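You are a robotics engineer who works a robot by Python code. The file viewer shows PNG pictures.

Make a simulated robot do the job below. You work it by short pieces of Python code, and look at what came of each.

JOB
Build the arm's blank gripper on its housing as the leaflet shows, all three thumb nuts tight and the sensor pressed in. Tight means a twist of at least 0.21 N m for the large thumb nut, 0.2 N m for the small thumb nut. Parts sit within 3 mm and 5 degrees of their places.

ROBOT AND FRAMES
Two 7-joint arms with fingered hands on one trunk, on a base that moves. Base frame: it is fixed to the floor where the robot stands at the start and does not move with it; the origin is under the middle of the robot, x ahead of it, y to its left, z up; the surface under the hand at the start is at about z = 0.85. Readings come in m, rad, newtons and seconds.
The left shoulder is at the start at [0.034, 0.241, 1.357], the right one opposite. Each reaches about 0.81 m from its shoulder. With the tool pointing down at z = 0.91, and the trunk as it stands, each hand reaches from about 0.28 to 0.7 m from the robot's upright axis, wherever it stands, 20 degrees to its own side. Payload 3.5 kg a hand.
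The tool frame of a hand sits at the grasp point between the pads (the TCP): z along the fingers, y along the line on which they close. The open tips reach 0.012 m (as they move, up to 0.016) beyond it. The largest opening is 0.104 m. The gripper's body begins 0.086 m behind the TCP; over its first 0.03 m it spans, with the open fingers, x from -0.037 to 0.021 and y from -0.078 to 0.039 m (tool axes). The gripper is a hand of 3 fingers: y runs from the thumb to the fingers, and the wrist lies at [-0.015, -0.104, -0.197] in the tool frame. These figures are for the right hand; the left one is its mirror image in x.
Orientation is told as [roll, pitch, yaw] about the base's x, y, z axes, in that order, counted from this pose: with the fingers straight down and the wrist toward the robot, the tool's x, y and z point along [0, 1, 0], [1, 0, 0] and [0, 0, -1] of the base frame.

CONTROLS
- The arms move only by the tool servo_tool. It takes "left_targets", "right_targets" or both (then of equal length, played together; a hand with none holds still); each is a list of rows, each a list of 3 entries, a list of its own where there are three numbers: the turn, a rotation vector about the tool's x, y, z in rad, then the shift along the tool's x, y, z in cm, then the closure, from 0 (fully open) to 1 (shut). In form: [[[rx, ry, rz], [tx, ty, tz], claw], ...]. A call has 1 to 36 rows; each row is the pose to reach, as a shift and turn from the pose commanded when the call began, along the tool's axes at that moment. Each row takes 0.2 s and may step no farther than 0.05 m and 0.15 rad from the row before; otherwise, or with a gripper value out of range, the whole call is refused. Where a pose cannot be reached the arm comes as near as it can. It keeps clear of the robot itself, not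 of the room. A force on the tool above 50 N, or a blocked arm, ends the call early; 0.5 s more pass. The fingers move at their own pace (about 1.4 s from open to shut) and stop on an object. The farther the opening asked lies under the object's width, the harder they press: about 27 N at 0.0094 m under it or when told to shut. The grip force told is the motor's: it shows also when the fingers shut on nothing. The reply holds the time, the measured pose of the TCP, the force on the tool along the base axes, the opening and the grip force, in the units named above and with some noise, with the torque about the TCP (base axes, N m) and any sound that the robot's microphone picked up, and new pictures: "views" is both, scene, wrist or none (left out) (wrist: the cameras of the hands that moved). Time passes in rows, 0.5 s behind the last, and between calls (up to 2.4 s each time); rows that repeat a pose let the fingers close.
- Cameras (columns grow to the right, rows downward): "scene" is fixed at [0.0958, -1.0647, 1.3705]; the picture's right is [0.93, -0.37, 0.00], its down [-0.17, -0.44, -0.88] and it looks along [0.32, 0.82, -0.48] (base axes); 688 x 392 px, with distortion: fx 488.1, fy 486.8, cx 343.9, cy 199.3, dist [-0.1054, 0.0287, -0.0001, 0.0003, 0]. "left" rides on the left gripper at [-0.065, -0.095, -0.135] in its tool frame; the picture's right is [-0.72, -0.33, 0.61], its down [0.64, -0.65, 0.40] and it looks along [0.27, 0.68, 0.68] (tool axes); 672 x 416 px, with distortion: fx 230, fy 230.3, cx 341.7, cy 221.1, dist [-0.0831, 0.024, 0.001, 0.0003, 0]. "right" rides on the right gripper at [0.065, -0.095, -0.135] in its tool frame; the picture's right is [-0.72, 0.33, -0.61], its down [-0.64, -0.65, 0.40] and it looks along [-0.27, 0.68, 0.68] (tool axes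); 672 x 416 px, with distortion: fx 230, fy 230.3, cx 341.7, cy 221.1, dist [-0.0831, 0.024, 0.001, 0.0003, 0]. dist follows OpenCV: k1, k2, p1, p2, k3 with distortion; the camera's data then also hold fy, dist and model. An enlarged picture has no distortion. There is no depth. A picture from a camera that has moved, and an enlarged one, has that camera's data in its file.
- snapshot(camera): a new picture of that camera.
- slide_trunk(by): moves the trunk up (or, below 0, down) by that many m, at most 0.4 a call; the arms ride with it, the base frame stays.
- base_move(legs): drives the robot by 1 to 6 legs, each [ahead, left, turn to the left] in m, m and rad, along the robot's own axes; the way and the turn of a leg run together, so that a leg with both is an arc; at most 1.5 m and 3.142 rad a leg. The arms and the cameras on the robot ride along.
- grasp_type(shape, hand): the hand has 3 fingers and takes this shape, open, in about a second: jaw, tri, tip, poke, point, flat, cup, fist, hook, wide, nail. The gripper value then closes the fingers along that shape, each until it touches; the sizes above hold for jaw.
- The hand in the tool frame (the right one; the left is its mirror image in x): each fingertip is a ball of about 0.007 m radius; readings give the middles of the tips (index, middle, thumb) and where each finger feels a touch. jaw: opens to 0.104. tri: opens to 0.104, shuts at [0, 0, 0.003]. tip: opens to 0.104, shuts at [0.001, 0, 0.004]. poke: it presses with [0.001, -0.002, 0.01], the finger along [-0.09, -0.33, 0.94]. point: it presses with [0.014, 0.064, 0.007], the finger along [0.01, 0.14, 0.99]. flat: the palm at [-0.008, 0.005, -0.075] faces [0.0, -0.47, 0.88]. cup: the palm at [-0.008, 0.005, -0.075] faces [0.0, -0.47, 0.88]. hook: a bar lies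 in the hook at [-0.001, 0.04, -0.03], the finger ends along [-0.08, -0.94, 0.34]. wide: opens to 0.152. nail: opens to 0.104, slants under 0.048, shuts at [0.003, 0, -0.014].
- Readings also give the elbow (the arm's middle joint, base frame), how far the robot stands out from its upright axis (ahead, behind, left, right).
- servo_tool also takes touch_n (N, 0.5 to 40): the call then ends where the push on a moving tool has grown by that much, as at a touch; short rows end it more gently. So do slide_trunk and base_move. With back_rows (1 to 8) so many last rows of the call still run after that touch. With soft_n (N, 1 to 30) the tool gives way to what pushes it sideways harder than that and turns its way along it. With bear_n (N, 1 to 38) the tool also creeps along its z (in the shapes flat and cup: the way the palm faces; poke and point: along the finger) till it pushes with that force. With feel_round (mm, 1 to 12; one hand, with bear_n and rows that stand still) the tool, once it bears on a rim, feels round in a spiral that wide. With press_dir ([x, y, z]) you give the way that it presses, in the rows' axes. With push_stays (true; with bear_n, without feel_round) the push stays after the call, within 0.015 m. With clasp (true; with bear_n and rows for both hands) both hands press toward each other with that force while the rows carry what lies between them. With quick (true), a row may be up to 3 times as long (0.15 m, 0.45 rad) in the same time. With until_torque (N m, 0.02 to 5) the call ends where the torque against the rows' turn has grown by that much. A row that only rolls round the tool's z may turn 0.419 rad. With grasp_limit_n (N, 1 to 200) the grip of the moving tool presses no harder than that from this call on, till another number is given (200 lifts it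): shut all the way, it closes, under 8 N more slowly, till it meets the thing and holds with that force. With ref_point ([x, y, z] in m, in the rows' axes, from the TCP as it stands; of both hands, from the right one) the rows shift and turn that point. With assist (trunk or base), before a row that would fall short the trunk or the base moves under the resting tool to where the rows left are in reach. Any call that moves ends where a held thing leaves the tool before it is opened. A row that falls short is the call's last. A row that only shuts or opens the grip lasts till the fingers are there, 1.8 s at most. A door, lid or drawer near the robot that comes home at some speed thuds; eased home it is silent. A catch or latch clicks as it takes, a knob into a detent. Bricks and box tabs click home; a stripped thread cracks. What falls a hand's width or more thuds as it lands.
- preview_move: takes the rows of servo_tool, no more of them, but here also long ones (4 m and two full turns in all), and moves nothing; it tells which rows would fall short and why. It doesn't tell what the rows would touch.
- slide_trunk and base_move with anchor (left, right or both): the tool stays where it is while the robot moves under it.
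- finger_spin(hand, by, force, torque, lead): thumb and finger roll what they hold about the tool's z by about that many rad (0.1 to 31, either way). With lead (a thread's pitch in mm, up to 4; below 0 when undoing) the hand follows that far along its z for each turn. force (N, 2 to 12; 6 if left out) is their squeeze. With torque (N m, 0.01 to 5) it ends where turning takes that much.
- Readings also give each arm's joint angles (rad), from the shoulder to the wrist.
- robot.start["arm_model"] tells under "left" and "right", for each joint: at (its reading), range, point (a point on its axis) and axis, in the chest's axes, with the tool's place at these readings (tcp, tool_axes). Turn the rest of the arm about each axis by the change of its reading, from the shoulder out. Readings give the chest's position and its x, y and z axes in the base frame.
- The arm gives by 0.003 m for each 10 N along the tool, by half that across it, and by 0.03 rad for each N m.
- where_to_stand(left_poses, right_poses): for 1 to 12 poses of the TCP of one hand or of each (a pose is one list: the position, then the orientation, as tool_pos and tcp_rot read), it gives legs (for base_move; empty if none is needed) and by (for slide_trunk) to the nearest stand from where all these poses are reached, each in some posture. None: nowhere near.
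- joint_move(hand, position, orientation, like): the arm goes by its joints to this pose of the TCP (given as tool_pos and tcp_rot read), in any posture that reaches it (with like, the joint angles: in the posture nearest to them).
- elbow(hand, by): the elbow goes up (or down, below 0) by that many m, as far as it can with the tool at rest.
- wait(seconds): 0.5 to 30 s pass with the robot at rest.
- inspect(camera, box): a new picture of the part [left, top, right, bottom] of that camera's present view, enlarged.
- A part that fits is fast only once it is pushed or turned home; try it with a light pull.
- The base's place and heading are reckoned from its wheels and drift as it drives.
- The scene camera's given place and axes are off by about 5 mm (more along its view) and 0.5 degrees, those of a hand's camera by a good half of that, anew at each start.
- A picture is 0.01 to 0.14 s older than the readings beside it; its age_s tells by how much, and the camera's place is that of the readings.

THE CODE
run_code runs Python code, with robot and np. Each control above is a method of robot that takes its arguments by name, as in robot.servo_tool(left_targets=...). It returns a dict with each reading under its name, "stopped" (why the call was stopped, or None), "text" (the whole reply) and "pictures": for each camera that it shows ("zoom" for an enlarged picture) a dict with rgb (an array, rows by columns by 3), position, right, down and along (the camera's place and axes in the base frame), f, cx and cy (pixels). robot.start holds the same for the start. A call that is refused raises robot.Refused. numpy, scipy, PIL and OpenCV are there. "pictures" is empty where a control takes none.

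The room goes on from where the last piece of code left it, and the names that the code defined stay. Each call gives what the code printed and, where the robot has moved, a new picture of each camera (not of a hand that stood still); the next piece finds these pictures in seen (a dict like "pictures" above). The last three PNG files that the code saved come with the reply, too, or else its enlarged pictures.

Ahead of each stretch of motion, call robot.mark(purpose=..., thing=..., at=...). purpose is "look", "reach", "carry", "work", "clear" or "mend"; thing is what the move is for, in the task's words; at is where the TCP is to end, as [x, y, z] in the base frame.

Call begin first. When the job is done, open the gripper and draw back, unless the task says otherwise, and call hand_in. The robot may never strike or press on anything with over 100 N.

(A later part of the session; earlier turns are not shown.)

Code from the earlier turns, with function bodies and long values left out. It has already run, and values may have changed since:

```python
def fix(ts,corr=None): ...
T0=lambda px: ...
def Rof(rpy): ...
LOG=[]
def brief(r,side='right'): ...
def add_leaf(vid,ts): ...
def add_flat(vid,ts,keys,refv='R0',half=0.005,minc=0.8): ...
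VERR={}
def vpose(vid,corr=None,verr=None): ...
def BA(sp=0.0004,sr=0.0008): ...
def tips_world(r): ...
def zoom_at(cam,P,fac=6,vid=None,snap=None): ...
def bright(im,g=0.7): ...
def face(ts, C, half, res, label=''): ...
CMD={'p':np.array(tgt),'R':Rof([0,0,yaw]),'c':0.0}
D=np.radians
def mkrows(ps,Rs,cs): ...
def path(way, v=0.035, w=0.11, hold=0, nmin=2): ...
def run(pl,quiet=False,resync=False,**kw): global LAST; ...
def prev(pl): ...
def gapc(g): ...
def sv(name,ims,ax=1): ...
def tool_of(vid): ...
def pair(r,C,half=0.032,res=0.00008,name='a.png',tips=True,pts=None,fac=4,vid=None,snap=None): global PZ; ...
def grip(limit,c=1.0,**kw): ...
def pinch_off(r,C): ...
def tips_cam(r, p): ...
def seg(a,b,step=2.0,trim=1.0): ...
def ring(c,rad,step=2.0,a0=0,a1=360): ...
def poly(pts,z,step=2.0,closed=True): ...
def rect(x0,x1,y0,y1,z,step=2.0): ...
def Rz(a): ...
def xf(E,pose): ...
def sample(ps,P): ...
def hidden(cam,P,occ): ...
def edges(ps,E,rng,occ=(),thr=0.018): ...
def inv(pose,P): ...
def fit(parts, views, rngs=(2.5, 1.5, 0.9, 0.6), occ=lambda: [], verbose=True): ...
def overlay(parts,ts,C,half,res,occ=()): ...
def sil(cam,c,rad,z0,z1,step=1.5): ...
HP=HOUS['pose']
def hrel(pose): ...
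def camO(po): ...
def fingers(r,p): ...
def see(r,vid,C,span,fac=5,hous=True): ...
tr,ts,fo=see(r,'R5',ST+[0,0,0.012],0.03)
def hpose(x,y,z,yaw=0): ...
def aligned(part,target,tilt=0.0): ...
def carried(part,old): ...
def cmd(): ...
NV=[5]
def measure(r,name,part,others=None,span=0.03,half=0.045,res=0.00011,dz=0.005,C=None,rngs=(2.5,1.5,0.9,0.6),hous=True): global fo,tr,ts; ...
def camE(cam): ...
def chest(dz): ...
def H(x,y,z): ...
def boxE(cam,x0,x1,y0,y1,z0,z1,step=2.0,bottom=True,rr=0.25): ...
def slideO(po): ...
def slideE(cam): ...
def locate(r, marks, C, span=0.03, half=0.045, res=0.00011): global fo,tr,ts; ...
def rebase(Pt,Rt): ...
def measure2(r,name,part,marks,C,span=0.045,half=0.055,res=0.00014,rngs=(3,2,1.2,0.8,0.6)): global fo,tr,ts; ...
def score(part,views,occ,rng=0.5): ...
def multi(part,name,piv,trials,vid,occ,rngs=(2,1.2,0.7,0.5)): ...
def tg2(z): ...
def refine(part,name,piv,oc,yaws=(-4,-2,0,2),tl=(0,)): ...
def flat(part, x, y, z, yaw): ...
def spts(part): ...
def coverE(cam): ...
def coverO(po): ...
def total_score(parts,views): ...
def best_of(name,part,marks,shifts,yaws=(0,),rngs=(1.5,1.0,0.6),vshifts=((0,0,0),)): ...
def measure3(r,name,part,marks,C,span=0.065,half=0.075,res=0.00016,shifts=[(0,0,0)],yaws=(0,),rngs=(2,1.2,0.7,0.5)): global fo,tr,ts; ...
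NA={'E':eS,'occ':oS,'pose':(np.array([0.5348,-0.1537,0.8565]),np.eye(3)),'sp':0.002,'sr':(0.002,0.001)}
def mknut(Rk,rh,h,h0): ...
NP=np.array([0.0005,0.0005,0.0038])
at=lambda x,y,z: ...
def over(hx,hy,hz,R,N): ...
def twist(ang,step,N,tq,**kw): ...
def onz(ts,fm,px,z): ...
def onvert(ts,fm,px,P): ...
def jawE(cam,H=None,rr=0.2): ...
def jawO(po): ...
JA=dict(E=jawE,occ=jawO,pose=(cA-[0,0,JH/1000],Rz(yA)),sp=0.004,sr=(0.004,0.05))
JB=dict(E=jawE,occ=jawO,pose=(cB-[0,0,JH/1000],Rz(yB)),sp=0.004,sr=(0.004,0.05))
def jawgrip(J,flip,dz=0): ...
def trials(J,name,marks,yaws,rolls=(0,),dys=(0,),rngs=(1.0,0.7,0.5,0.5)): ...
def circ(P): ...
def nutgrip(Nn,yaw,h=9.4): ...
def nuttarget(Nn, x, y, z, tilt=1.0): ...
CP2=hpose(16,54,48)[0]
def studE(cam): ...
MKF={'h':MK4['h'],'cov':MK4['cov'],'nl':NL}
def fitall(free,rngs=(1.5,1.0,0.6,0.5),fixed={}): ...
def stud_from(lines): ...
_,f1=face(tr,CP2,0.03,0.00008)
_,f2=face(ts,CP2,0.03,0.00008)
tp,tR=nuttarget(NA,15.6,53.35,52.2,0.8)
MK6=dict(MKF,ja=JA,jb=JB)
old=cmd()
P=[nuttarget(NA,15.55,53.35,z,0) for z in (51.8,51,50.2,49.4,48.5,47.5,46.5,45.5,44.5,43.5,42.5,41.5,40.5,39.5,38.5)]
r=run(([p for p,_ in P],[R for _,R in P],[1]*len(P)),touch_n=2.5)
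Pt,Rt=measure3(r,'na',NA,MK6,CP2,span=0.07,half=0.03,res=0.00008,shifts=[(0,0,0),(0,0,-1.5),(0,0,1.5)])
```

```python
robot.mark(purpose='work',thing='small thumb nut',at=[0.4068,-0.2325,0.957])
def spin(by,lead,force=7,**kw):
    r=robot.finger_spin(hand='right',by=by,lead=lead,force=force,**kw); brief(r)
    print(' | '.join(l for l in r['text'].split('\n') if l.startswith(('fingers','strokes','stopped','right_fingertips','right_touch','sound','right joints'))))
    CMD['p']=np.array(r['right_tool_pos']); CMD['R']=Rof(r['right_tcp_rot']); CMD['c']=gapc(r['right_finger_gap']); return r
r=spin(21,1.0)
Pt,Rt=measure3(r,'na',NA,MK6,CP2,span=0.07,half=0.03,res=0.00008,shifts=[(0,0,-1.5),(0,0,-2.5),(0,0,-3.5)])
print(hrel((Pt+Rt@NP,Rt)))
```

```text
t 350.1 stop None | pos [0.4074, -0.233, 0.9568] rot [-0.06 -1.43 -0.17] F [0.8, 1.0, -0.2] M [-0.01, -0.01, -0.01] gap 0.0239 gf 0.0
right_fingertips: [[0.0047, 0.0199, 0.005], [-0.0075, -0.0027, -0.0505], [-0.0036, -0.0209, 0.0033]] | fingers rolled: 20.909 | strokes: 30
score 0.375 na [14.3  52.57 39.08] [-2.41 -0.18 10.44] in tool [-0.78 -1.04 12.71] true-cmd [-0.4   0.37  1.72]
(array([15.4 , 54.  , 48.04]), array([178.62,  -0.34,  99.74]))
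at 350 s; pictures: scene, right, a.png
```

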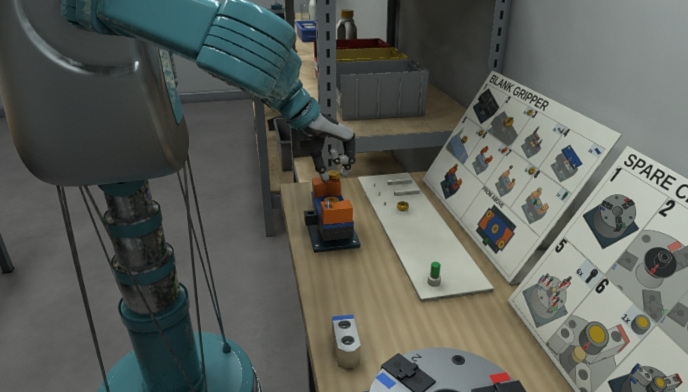

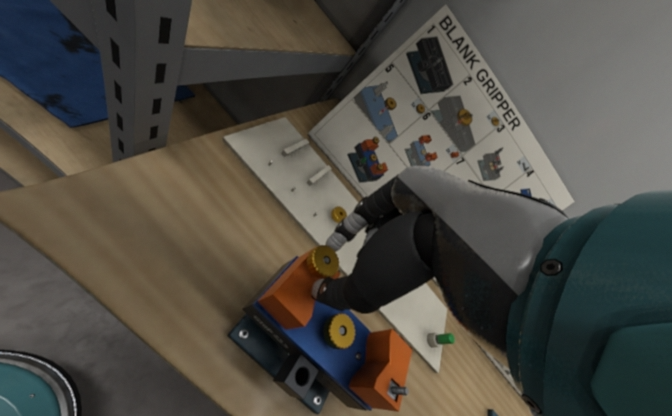

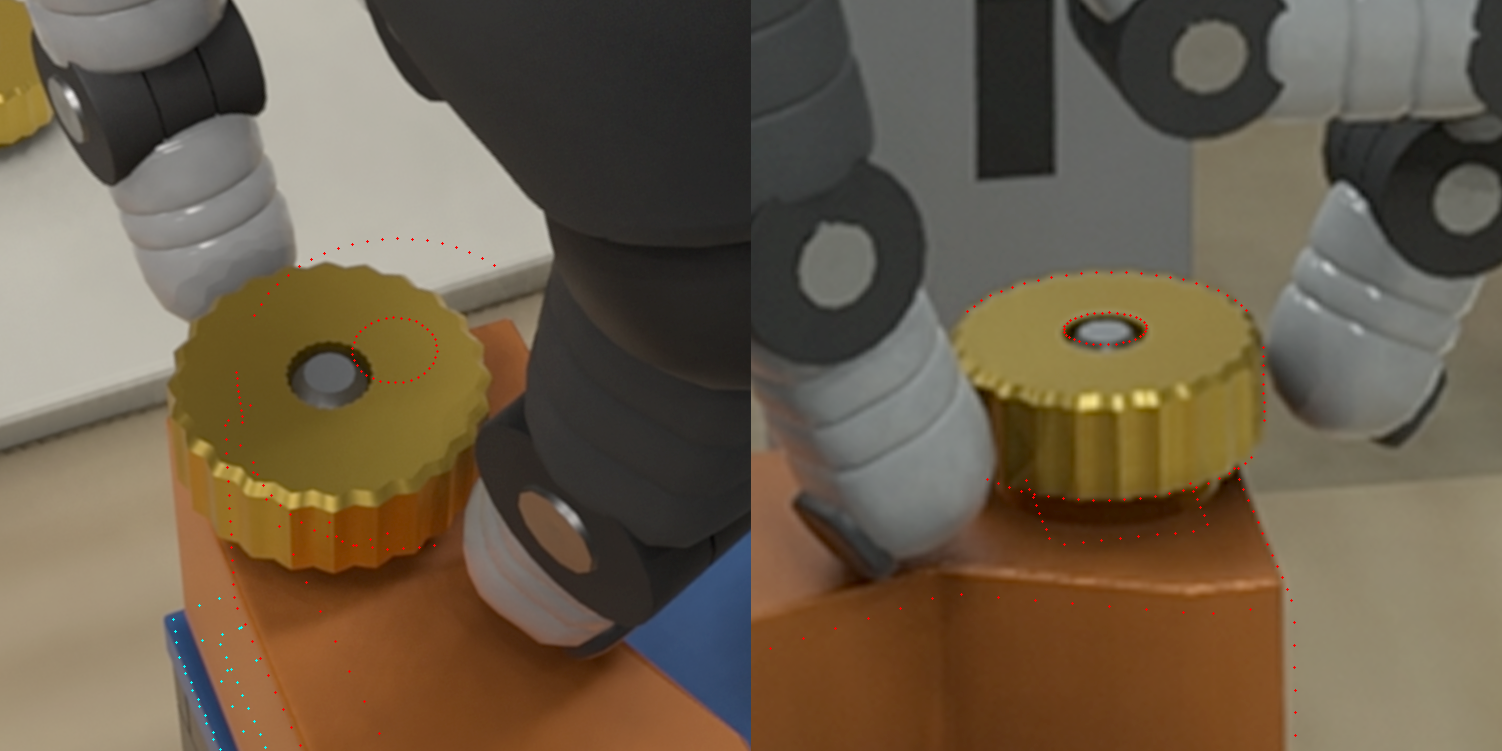

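```python
vid='R%d'%NV[0]
VERR[vid]=VERR['R%d'%(NV[0]-1)].copy()
fit({k:dict(v,sp=None) for k,v in MKF.items()},{vid:(tr,True)},occ=lambda:fo+jawO(hpose(16,58,8,180))+jawO(hpose(-16,-56,8,0)),rngs=(2,1.2,0.7,0.5))
def search(part,name,poses,others={},rngs=(1.5,1.0,0.6,0.5)):
    vid='R%d'%NV[0]; best=None; oc=list(fo)
    for o in others.values(): oc+=o['occ'](o['pose'])
    for po in poses:
        c=dict(part,pose=po); fit({name:c},{vid:(tr,False),'S0':(ts,False)},occ=lambda:oc,rngs=rngs,verbose=False); sc=score(c,(tr,ts),oc)
        if best is None or sc>best[0]: best=(sc,c['pose'])
    part['pose']=best[1]; print(name,'score %.2f'%best[0],*hrel(best[1]))
search(NA,'na',[(hpose(16,y,37.5)[0],Rz(0)) for y in (55,57,59,61)])
search(JB,'jb',[hpose(16,y,8.2,180) for y in (55,57,59,61)],{'na':NA})
search(JA,'ja',[hpose(-16,-y,8.2,0) for y in (53,55,57,59)])
(Pt,Rt),parts=fitall(dict(ja=JA,jb=JB,na=NA),rngs=(0.8,0.5))
print(hrel((Pt+Rt@NP,Rt)))
sv('a.png',[overlay(parts,t,hpose(0,10,25)[0],0.08,0.0002,fo) for t in (tr,ts)])
```

```text
R63/h n=93 in=52; R63/cov n=91 in=64; R63/nl n=95 in=57
  view R63 err mm [-0.97  0.53  2.63] mrad [-0.4  0.2  0.6]
na score 0.75 [16.15 58.59 36.44] [-1.92 -1.07 10.36]
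jb score 0.63 [15.16 54.69  8.15] [  2.21   0.29 179.31]
ja score 0.55 [-16.2  -58.07   9.15] [-0.13  2.02  0.87]
  R63/h n=119 in=81; R63/cov n=115 in=77; R63/nl n=101 in=90; R63/ja n=116 in=87; R63/jb n=52 in=43; R63/na n=93 in=79; S0/ja n=118 in=104; S0/jb n=124 in=95; S0/na n=91 in=67
  view R63 err mm [-0.36 -1.3   0.67] mrad [ 2.2 -1.2 -1.4]
ja [-16.13 -57.33   8.7 ] [-0.27  1.73  0.53]
jb [15.05 53.76  8.59] [  2.29   0.29 179.19]
na [15.26 57.7  36.69] [-1.88 -0.42 10.36]
(array([15.01, 53.99, 47.85]), array([178.67,  -0.28, 100.1 ]))
at 350 s; pictures: a.png
```

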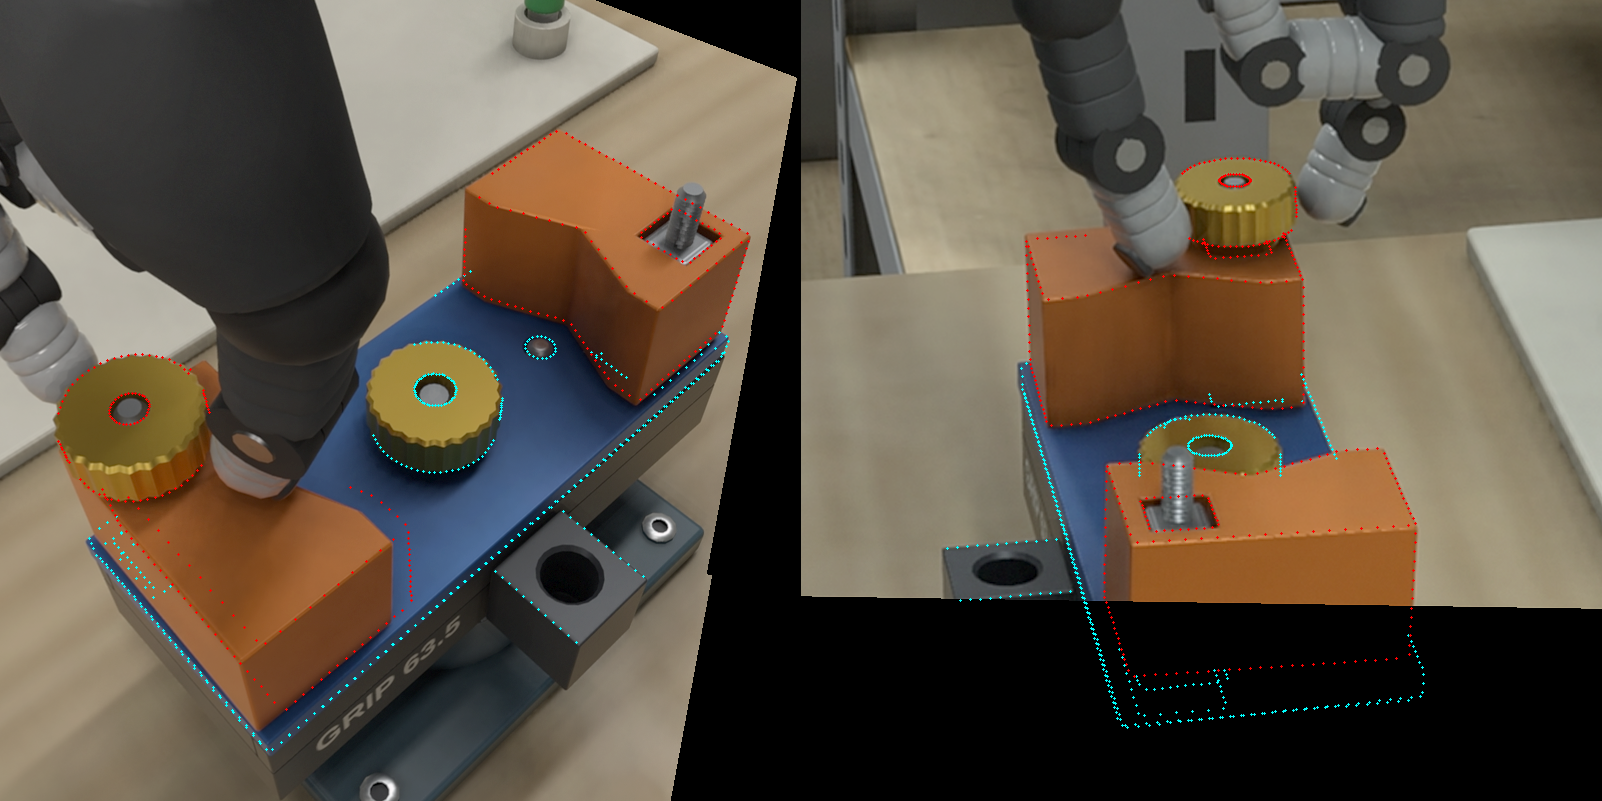

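```python
JB['pose']=hpose(15.4,57.6,8.4,180)
search(JB,'jb',[hpose(15.4,y,8.4,180) for y in (57,57.7,58.4)],{'na':NA},rngs=(1.0,0.6,0.5))
rebase(Pt,Rt); Rn=Rof([0,0,D(0)])
tp=over(15.4,57.9,47.0,Rn,NP)
r=run(path([(tp,Rn,None)],v=0.004),grasp_limit_n=24)
r=spin(5,0.6,force=10)
CP2=hpose(16,57,45)[0]
Pt,Rt=measure3(r,'na',NA,MK6,CP2,span=0.07,half=0.03,res=0.00008,shifts=[(0,0,0),(0,-1.5,0),(0,1.5,0),(0,-3,0)])
print(hrel((Pt+Rt@NP,Rt)))
```

```text
jb score 0.67 [15.37 58.95  7.74] [-7.0000e-01  6.0000e-02 -1.7998e+02]
t 351.0 stop None | pos [0.4089, -0.2293, 0.9564] rot [ 0.06 -0.11  0.4 ] F [0.0, -0.4, 1.8] M [0.02, 0.06, 0.01] gap 0.0236 gf 0.0
    right_fingertips: [[0.0001, 0.0202, 0.0038], [-0.0098, -0.004, -0.0473], [-0.0005, -0.0203, 0.0031]] | right_touch: [-, -, [0.003, -0.0205, 0.01]] | right_joint angles: [1.396, 1.033, -1.934, 2.227, 0.412, -1.124, 1.578] | right joints allow a turn about the tool's z of: [1.745, -0.873] | chest position: [0.0208, -0.0006, 1.3153]
    rows 3 meas-cmd mm [ 1.1 -0.5 -1.1]
t 387.1 stop it turns too hard, or the strokes slip, at about 0.22 N m | pos [0.414, -0.2461, 0.9543] rot [-0.97  0.4  10.2 ] F [-0.5, 1.2, -0.5] M [0.0, -0.01, 0.0] gap 0.0327 gf 0.1
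right_fingertips: [[-0.0005, 0.0241, 0.0041], [-0.0098, -0.004, -0.0473], [-0.0002, -0.0249, 0.0024]] | fingers rolled: 2.775 | strokes: 6 | stopped: it turns too hard, or the strokes slip, at about 0.22 N m
score 0.555 na [15.29 58.06 36.59] [-0.65 -0.86 10.34] in tool [20.17 -1.5   8.85] true-cmd [-0.8  -1.47 -1.8 ]
(array([23.96, 40.38, 41.95]), array([-179.62,    0.93,  110.19]))
at 387 s; pictures: scene, right, a.png
```

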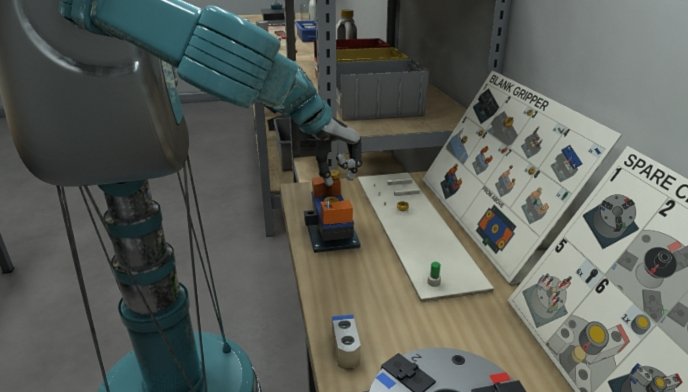

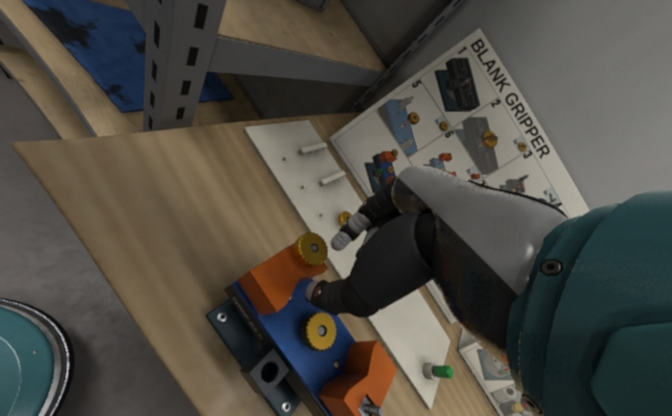

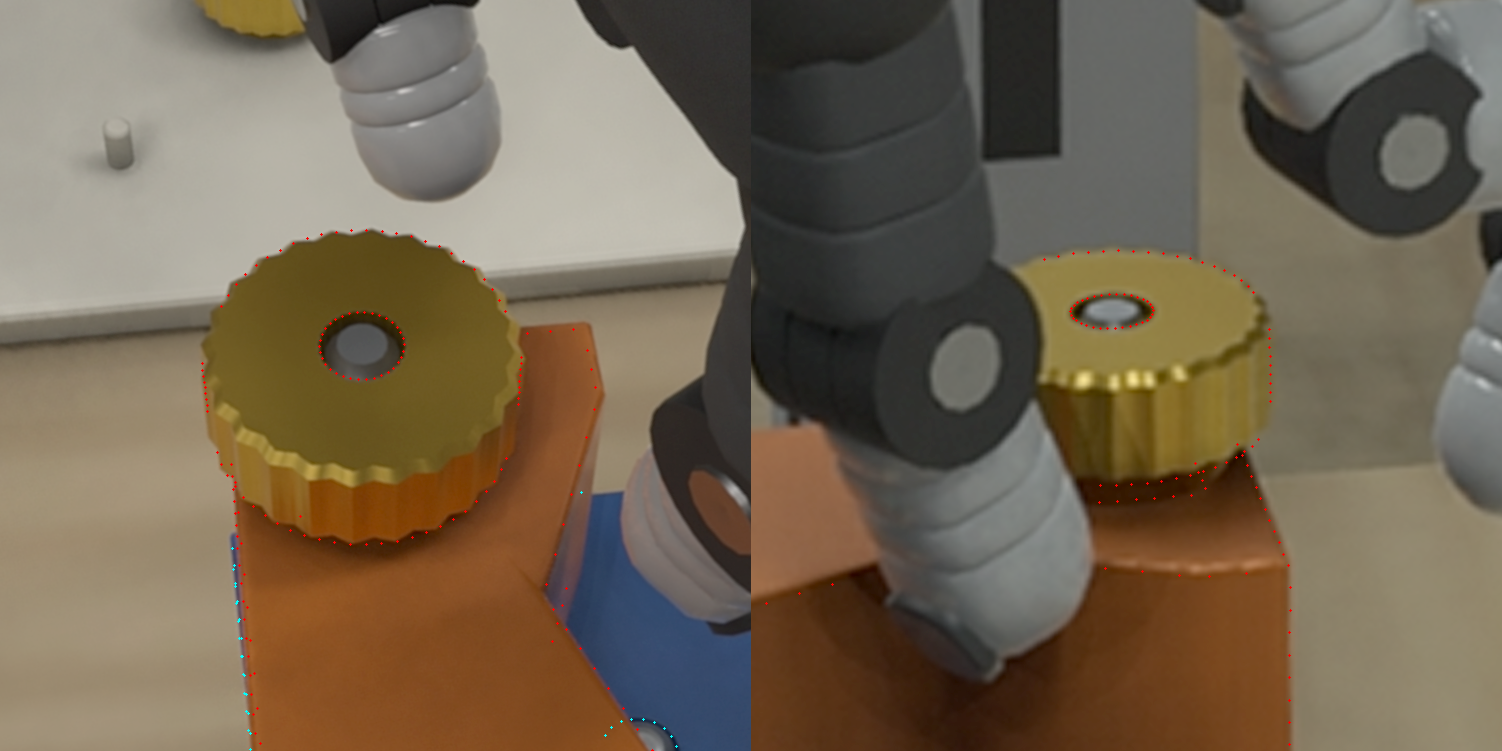

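```python
rebase(Pt,Rt); CMD['c']=gapc(0.0327)
NJ=np.array([-0.0012,0.0006,0.0038]); Rg=Rof([0,0,D(12)])
tgt=over(15.3,58.0,47.4,Rg,NJ)
robot.mark(purpose='mend',thing='small thumb nut',at=[float(x) for x in tgt])
r=run(path([(CMD['p']+[0,0,0.011],Rg,None)],v=0.008))
r=robot.grasp_type(shape='jaw',hand='right'); brief(r); CMD['c']=0
r=run(path([(tgt+[0,-0.003,0.005],Rg,gapc(0.06)),(tgt+[0,0,0.001],Rg,gapc(0.038))],v=0.01,hold=1),grasp_limit_n=24)
Pt,Rt=measure3(r,'na',NA,MK6,CP2,span=0.07,half=0.035,res=0.00009,shifts=[(0,0,0)])
print(hrel((Pt+Rt@NJ,Rt)))
```

```text
t 388.0 stop None | pos [0.4138, -0.247, 0.9652] rot [-0.23 -0.11 12.43] F [0.8, -0.7, -0.7] M [-0.03, 0.0, -0.01] gap 0.0322 gf 0.0
    right_fingertips: [[-0.0006, 0.0228, 0.005], [-0.0098, -0.004, -0.0473], [-0.0002, -0.0249, 0.0024]] | right_joint angles: [1.309, 1.159, -1.791, 2.196, 0.508, -0.918, 1.22] | right joints allow a turn about the tool's z of: [2.094, -0.524] | chest position: [0.0209, -0.0006, 1.3153]
    rows 3 meas-cmd mm [0.6 0.6 1.7]
t 388.9 stop None | pos [0.4139, -0.247, 0.9651] rot [-0.23 -0.11 12.43] F [0.2, -0.8, -0.1] M [-0.02, 0.02, 0.03] gap 0.0971 gf 0.1
t 390.9 stop None | pos [0.4077, -0.2261, 0.9601] rot [-0.17 -0.11 12.43] F [-0.3, 1.0, -0.3] M [0.02, -0.01, -0.02] gap 0.0361 gf 0.0
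    right_fingertips: [[0.0061, 0.0263, 0.0043], [-0.0109, 0.0254, 0.0042], [-0.0001, -0.0253, 0.0033]] | right_joint angles: [1.278, 1.103, -1.78, 2.211, 0.463, -0.976, 1.278] | right joints allow a turn about the tool's z of: [1.92, -0.524] | chest position: [0.0208, -0.0006, 1.3153]
    rows 7 meas-cmd mm [0.3 1.  1.2]
score 0.524 na [15.24 58.   36.74] [-2.06  0.18 10.36] in tool [-1.27  0.28 15.34] true-cmd [ 0.21  0.14 -0.12]
(array([15.5 , 58.18, 48.28]), array([ 1.7992e+02, -3.0000e-02,  1.1247e+02]))
at 391 s; pictures: scene, right, a.png
```

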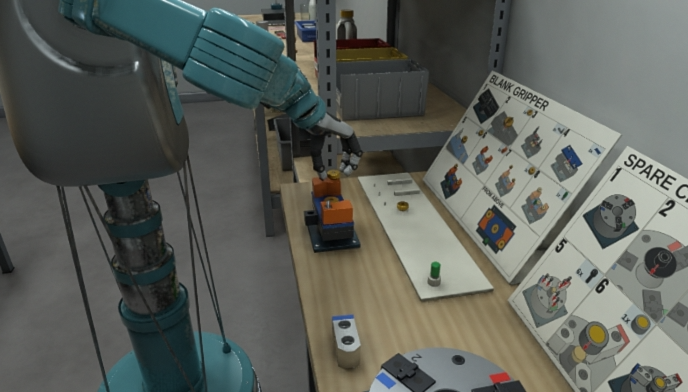

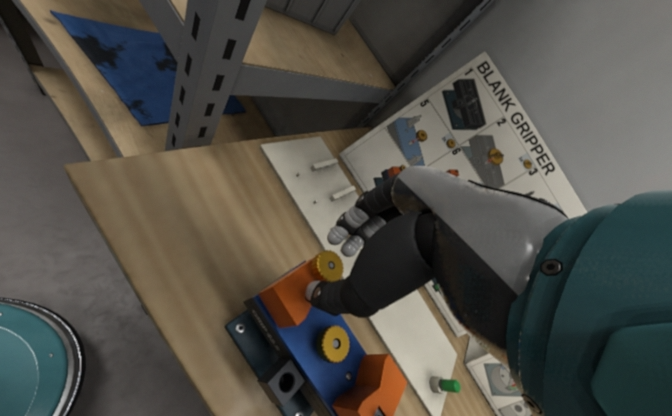

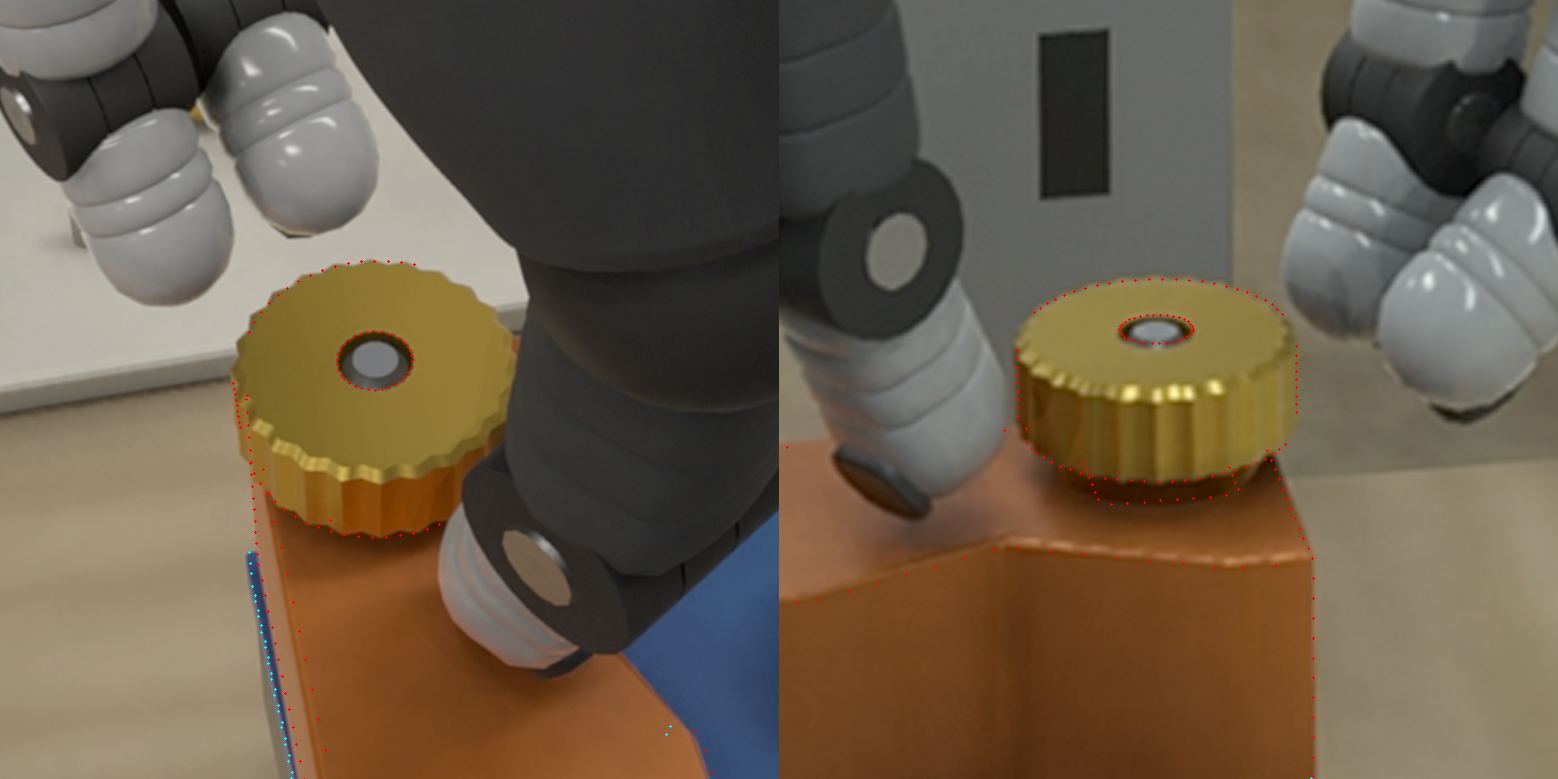

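```python
rebase(Pt,Rt)
robot.mark(purpose='work',thing='small thumb nut',at=[float(x) for x in Pt-[0,0,0.0015]])
p1=Pt-np.array([0,0,0.0015])
r=run(([p1,p1],[Rt,Rt],[gapc(0.034),gapc(0.034)]))
r=run(([p1]*5,[Rt]*5,[1]*5),grasp_limit_n=24)
pair(r,hpose(15.3,58,45)[0],half=0.03,res=0.00009)
```

```text
t 391.5 stop None | pos [0.4083, -0.2264, 0.9587] rot [-0.17 -0.11 12.43] F [-1.1, -0.1, -0.4] M [-0.01, 0.0, 0.0] gap 0.0335 gf 0.0
    right_fingertips: [[0.0062, 0.0238, 0.0038], [-0.0109, 0.0254, 0.0042], [-0.0001, -0.0253, 0.0033]] | right_joint angles: [1.274, 1.101, -1.78, 2.21, 0.459, -0.974, 1.278] | right joints allow a turn about the tool's z of: [1.92, -0.524] | chest position: [0.0208, -0.0006, 1.3153]
    rows 2 meas-cmd mm [0.7 0.6 1.4]
t 393.3 stop None | pos [0.4083, -0.2262, 0.9585] rot [-0.17 -0.11 12.43] F [0.4, -0.3, 0.5] M [0.02, 0.0, -0.04] gap 0.0139 gf 16.5
    right_mean force: [0.19, 0.21, -0.01] | right_fingertips: [[0.0062, 0.0148, 0.0044], [-0.011, 0.0128, 0.0023], [-0.0012, -0.0172, 0.0027]] | right_touch: [[0.0045, 0.0111, 0.0049], [-0.0085, 0.0086, 0.0042], [-0.0002, -0.0123, 0.0033]] | right_joint angles: [1.274, 1.101, -1.78, 2.21, 0.457, -0.974, 1.279] | right joints allow a turn about the tool's z of: [1.92, -0.524] | chest position: [0.0208, -0.0006, 1.3153]
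    rows 5 meas-cmd mm [0.7 0.8 1.2]
at 393 s; pictures: scene, right, a.png
```

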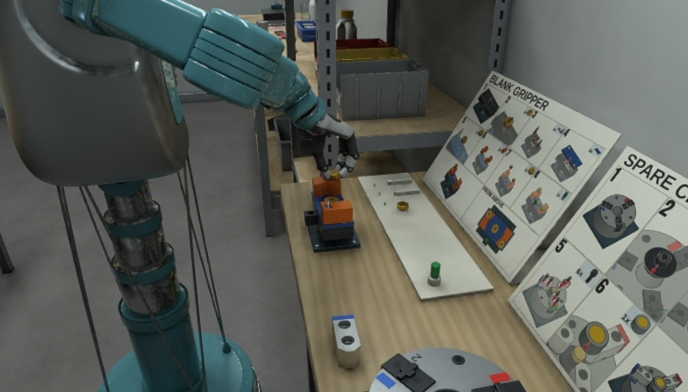

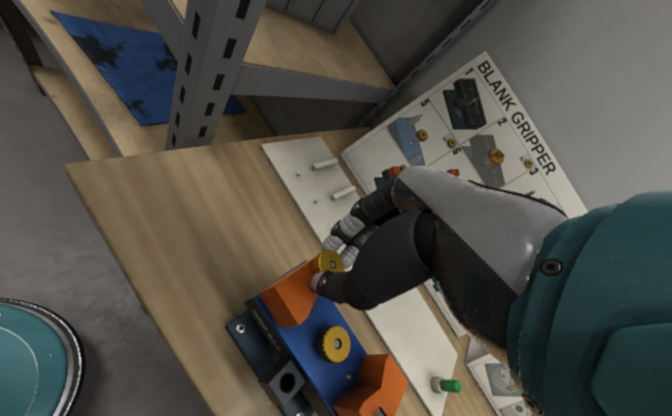

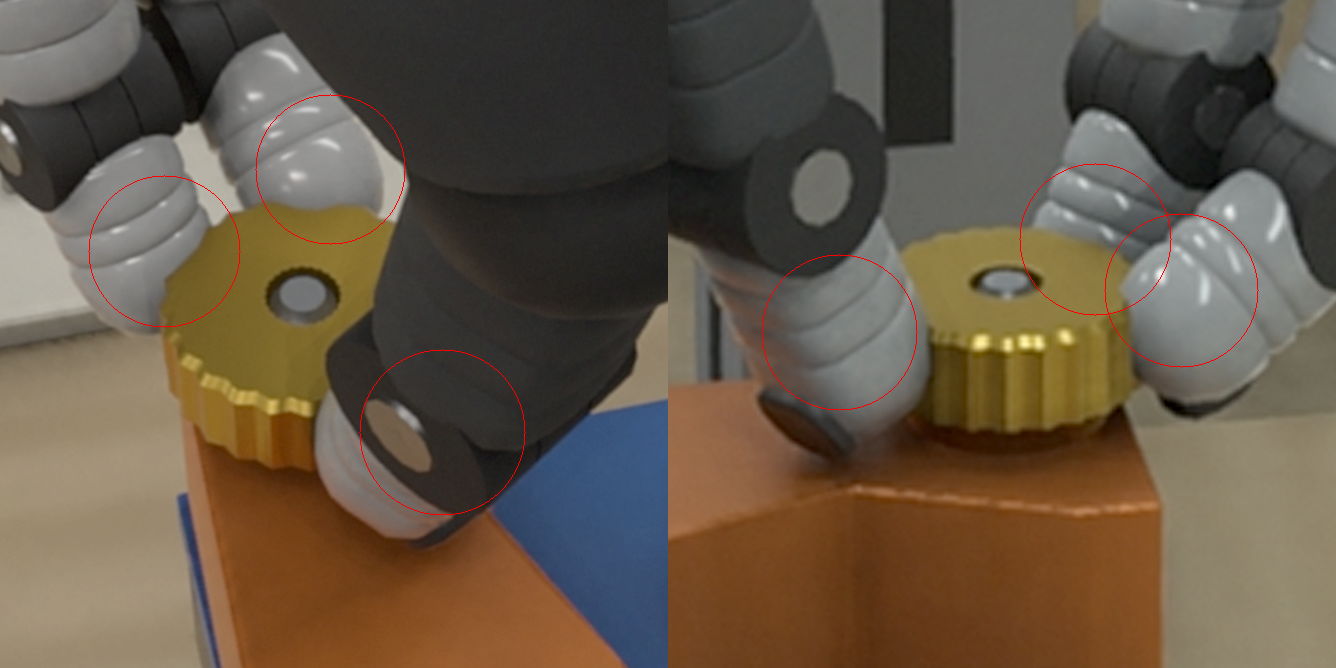

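```python
r=twist(0.92,0.04,np.array([-0.0013,0.0,0.0038]),0.28)
pair(r,hpose(15.3,58,45)[0],half=0.03,res=0.00009)
```

```text
t 400.8 stop None | pos [0.4115, -0.2245, 0.9583] rot [ -0.11   0.   -40.11] F [3.8, 2.5, 0.2] M [-0.02, 0.01, 0.04] gap 0.0122 gf 23.5
    right_fingertips: [[0.0055, 0.0104, 0.0039], [-0.0103, 0.0146, 0.0044], [0.0004, -0.0159, 0.0022]] | right_touch: [[0.0021, 0.0081, 0.0037], [-0.0101, 0.0109, 0.0043], [0.0001, -0.0109, 0.0031]] | right_joint angles: [1.157, 0.787, -1.621, 2.138, 0.524, -1.761, 2.077] | right joints allow a turn about the tool's z of: [1.047, -1.571] | chest position: [0.0201, 0.0009, 1.3152]
    rows 23 meas-cmd mm [2.8 2.8 1. ]
at 401 s; pictures: scene, right, a.png
```

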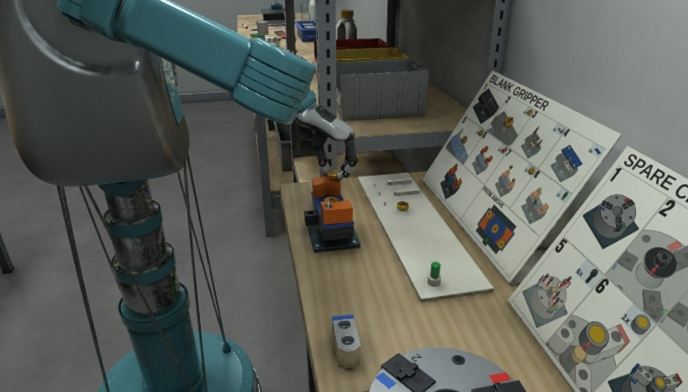

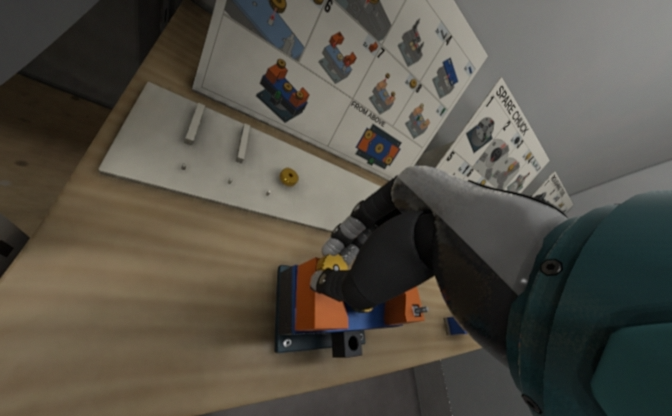

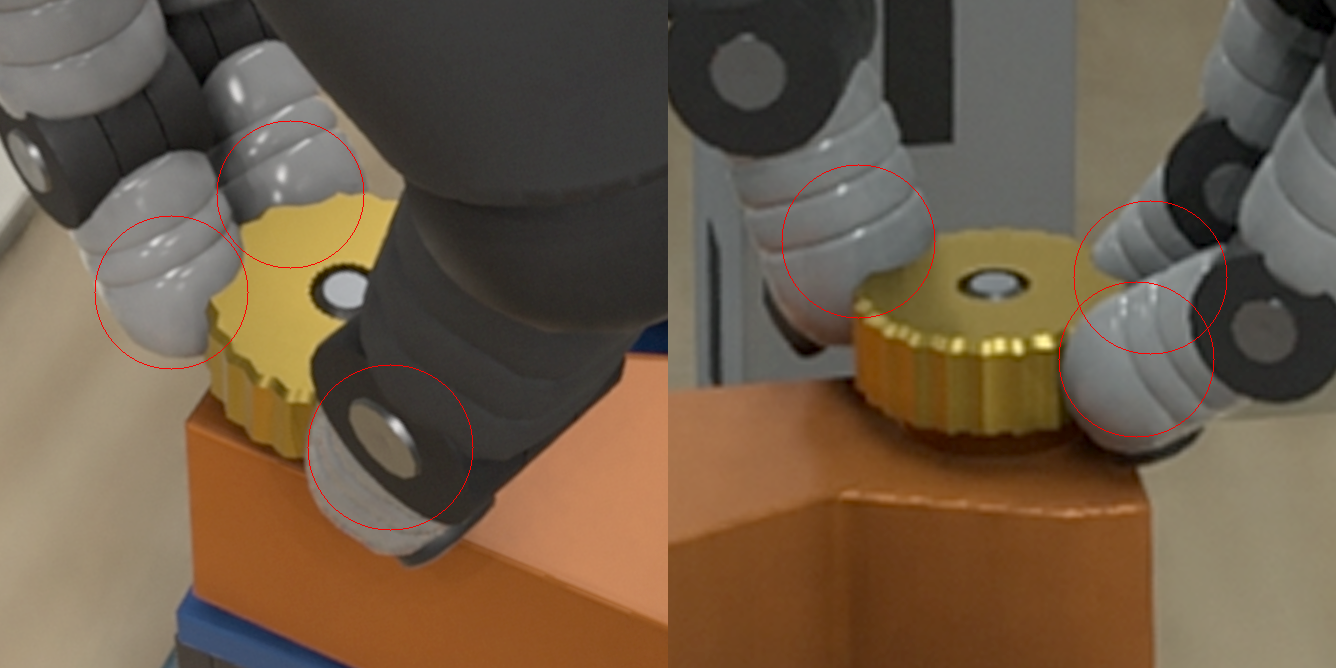

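```python
known=('t:','left_','right_','trunk travel','robot x','stands out','chest ','right joints')
for q in LOG[-16:]:
    ex=[l for l in q['text'].split('\n') if not l.startswith(known)]
    print(q['t'],ex)
allk=set()
for q in LOG: allk|=set(k for k in q.keys() if not k.startswith(('left_','right_')))
print(allk)
Pt,Rt=measure3(r,'na',NA,MK6,CP2,span=0.07,half=0.02,res=0.00005,shifts=[(0,0,0),(-1,0,0),(0,-1,0)])
```

```text
274.3 []
281.2 []
282.7 []
283.8 []
286.0 []
286.9 []
290.8 ["stopped in row 15 (right hand): the force on the tool changed by as much as was asked; the commanded pose now lies on the row's line, as far along as the tool got"]
350.1 ['fingers rolled: 20.909', 'strokes: 30']
351.0 []
387.1 ['fingers rolled: 2.775', 'strokes: 6', 'stopped: it turns too hard, or the strokes slip, at about 0.22 N m']
388.0 []
388.9 []
390.9 []
391.5 []
393.3 []
400.8 []
{'stopped in row 9 (right hand)', 'chest axes', 'stopped in row 20 (right hand)', 'text', 'fingers rolled', 'stopped in row 4 (right hand)', 'stopped in row 5 (right hand)', 'stopped in row 7 (right hand)', 't', 'strokes', 'pictures', 'stopped', 'chest position', 'robot x, y, heading', 'stopped in row 19 (right hand)', 'stopped in row 15 (right hand)', 'stands out', "right joints allow a turn about the tool's z of", 'trunk travel left (down, up)', 'stopped in row 1 (right hand)'}
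score 0.492 na [14.65 57.34 36.74] [-1.53  0.28 10.36] in tool [-5.81  0.75 14.67] true-cmd [1.92 3.42 0.84]
at 401 s; pictures: a.png
```

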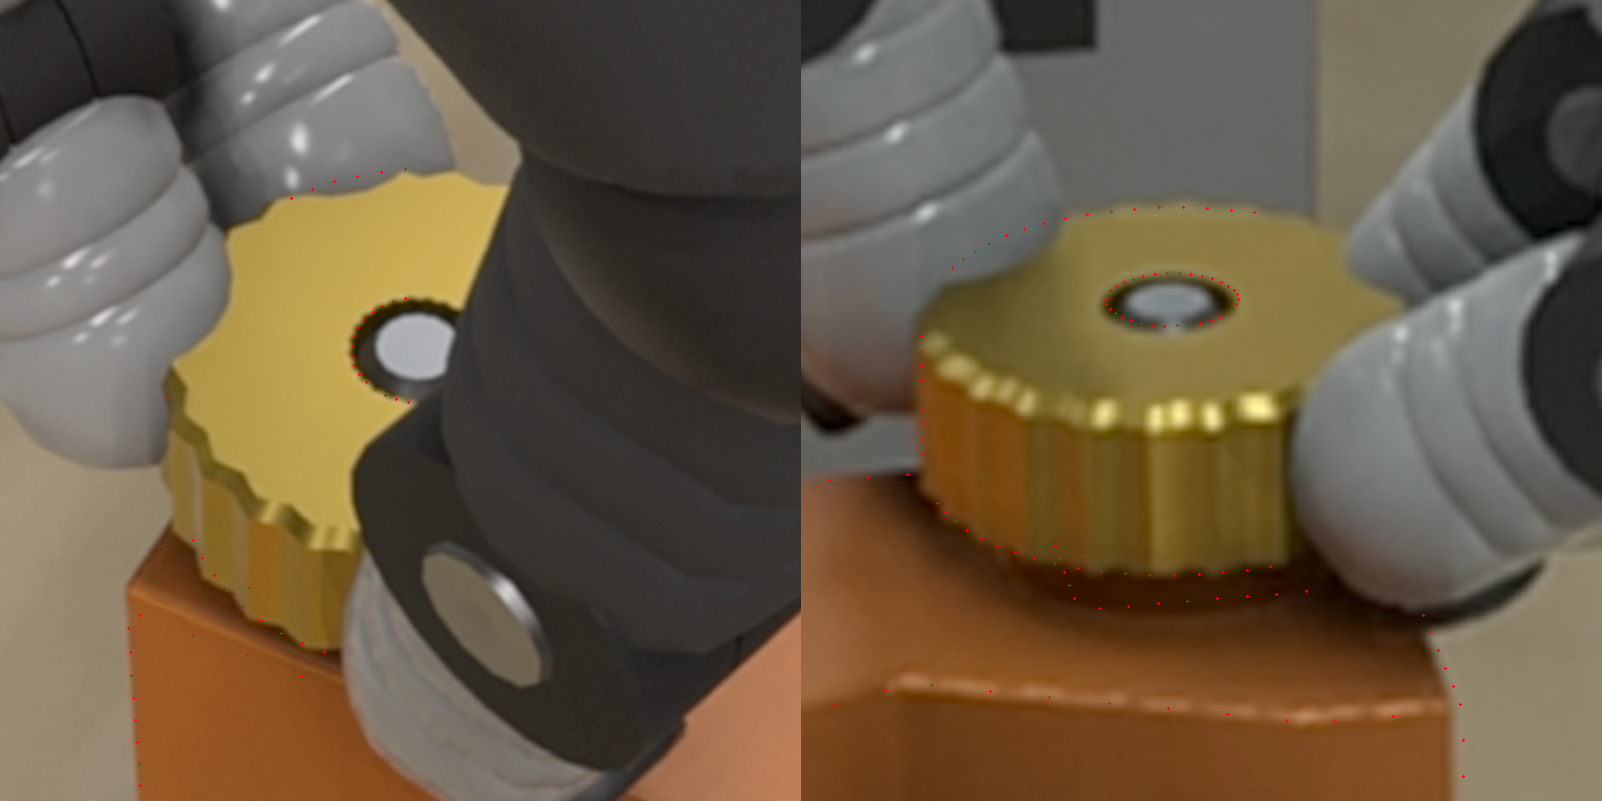

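```python
def twist2(ang,step,N,tq,shift=(0,0,0),**kw):
    # turn about the nut's axis (N in the commanded tool frame); the hand eases by shift (tool axes) over the first rows
    p0,R0=cmd(); c=p0+R0@N; n=int(round(ang/step)); ps=[];Rs=[]
    for i in range(1,n+1):
        dR=Rz(-step*i); ps.append(c+dR@(p0+R0@np.array(shift)*min(1,i/4)-c)); Rs.append(dR@R0)
    return run((ps,Rs,[1]*n),until_torque=tq,**kw)
N=CMD['R'].T@(hpose(15.3,57.7,47)[0]-CMD['p']); print(N)
r=twist2(0.8,0.04,N,0.25,shift=(0.002,0,0))
pair(r,hpose(15.3,58,45)[0],half=0.03,res=0.00009)
```

```text
[-0.00127459  0.00035662  0.0035815 ]
t 405.2 stop None | pos [0.4176, -0.2274, 0.9595] rot [  0.57  -0.29 -86.23] F [15.9, 0.3, 0.0] M [-0.11, -0.04, 0.09] gap 0.0049 gf 23.8
    right_fingertips: [[0.0045, -0.0048, -0.0009], [-0.0094, 0.0169, 0.0057], [0.0005, -0.008, 0.0018]] | right_touch: [-, [-0.0091, 0.013, 0.0067], [-0.0028, -0.0083, 0.0061]] | right_joint angles: [1.318, 0.559, -1.714, 1.813, 1.014, -1.958, 2.803] | right joints allow a turn about the tool's z of: [0.175, -2.269] | chest position: [0.0225, 0.0002, 1.3171]
    rows 20 meas-cmd mm [6.2 0.5 2.2]
at 405 s; pictures: scene, right, a.png
```

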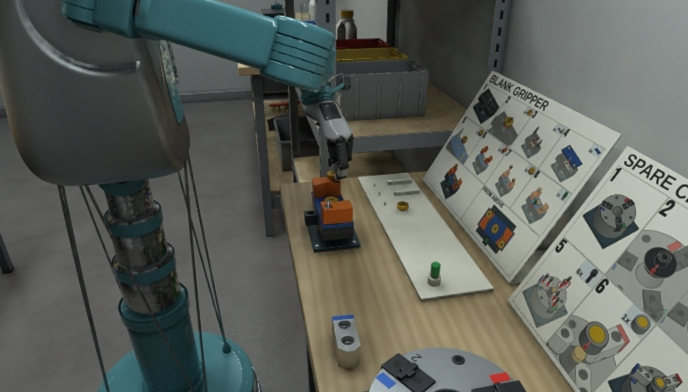

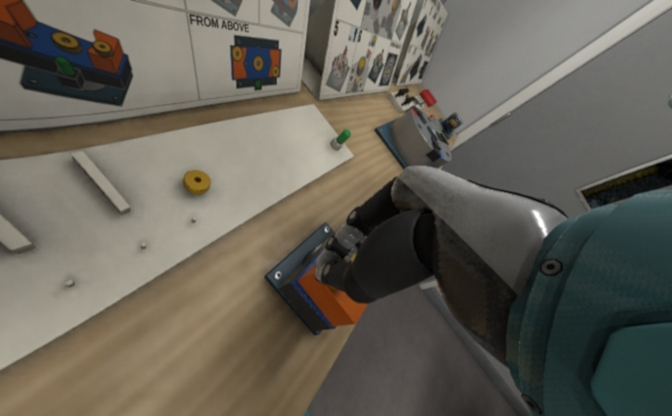

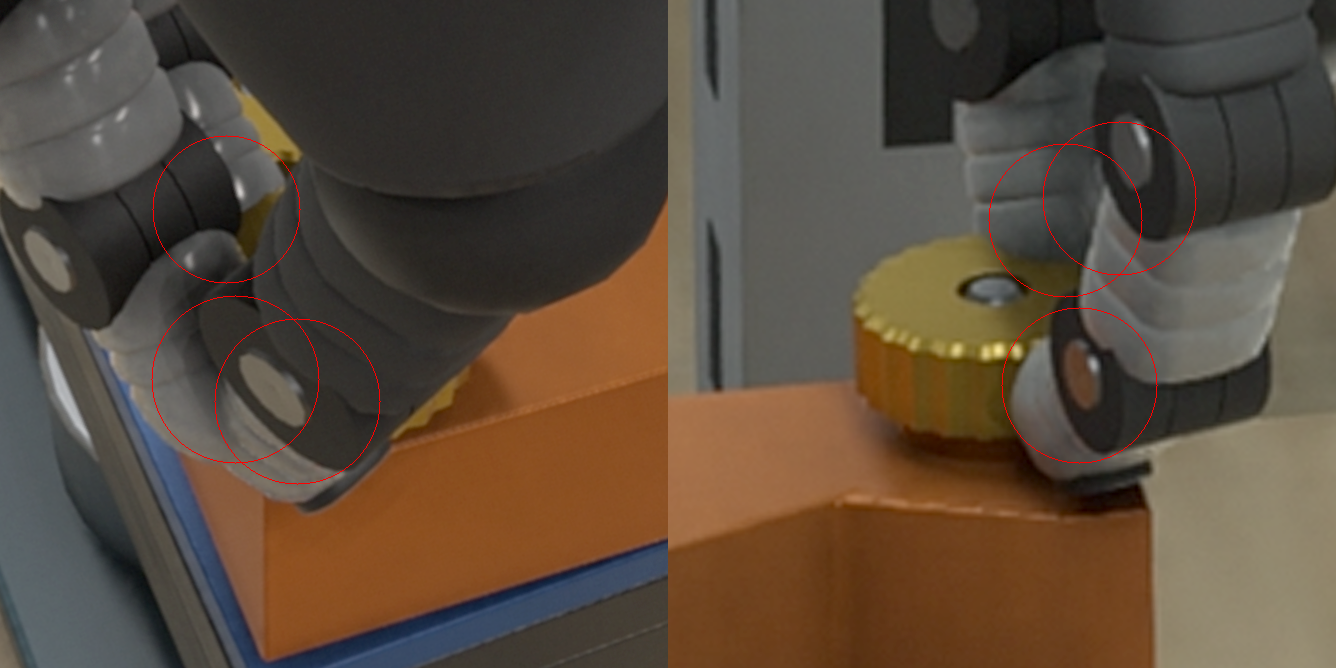

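```python
robot.mark(purpose='mend',thing='small thumb nut',at=[float(x) for x in over(15.2,57.6,46.2,Rg,NJ)])
p0,R0=cmd(); p1=p0+R0@np.array([0.004,0,0])
r=run(([p1,p1],[R0,R0],[gapc(0.025),gapc(0.04)]))
r=run(([p1],[R0],[gapc(0.04)])) if r['right_finger_gap']<0.036 else r
way=[(over(15.2,57.6,48.0,Rof([0,0,D(y)]),NJ),D(y),gapc(0.04)) for y in(-70,-40,-10)]+[(over(15.2,57.6,46.8,Rg,NJ),Rg,gapc(0.036))]
r=run(path(way,v=0.01,w=0.13,hold=1))
Pt,Rt=measure3(r,'na',NA,MK6,CP2,span=0.07,half=0.03,res=0.00008,shifts=[(0,0,0),(0,1,0),(0,-1.5,0)])
print(hrel((Pt+Rt@NJ,Rt)))
```

```text
t 407.0 stop None | pos [0.4139, -0.2269, 0.9594] rot [-1.700e-01 -6.000e-02 -8.623e+01] F [-0.1, -0.2, -1.1] M [-0.02, -0.02, 0.0] gap 0.0422 gf 0.1
    right_fingertips: [[0.0058, 0.0283, 0.0036], [-0.0114, 0.026, 0.0041], [0.0002, -0.0281, 0.0031]] | right_joint angles: [1.316, 0.559, -1.712, 1.806, 1.025, -1.958, 2.791] | right joints allow a turn about the tool's z of: [0.175, -2.269] | chest position: [0.0208, 0.0003, 1.316]
    rows 2 meas-cmd mm [-1.5  0.7  2.1]
t 410.7 stop None | pos [0.4071, -0.2264, 0.9594] rot [ 0.11  0.29 12.15] F [0.0, -0.2, 0.2] M [0.0, 0.02, -0.03] gap 0.0376 gf 0.0
    right_fingertips: [[0.0054, 0.025, 0.0042], [-0.0106, 0.0247, 0.0042], [-0.0002, -0.0263, 0.0024]] | right_joint angles: [1.616, 1.033, -2.176, 2.211, 0.429, -0.897, 1.487] | right joints allow a turn about the tool's z of: [1.92, -0.524] | chest position: [0.0205, 0.001, 1.3134]
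    rows 18 meas-cmd mm [-0.1  1.1  2.1]
score 0.478 na [15.17 56.55 36.71] [-2.27  0.1  10.36] in tool [-3.18  0.52 15.  ] true-cmd [-0.47  0.87  1.13]
(array([14.57, 58.37, 47.92]), array([-179.74,   -0.35,  112.1 ]))
at 411 s; pictures: scene, right, a.png
```

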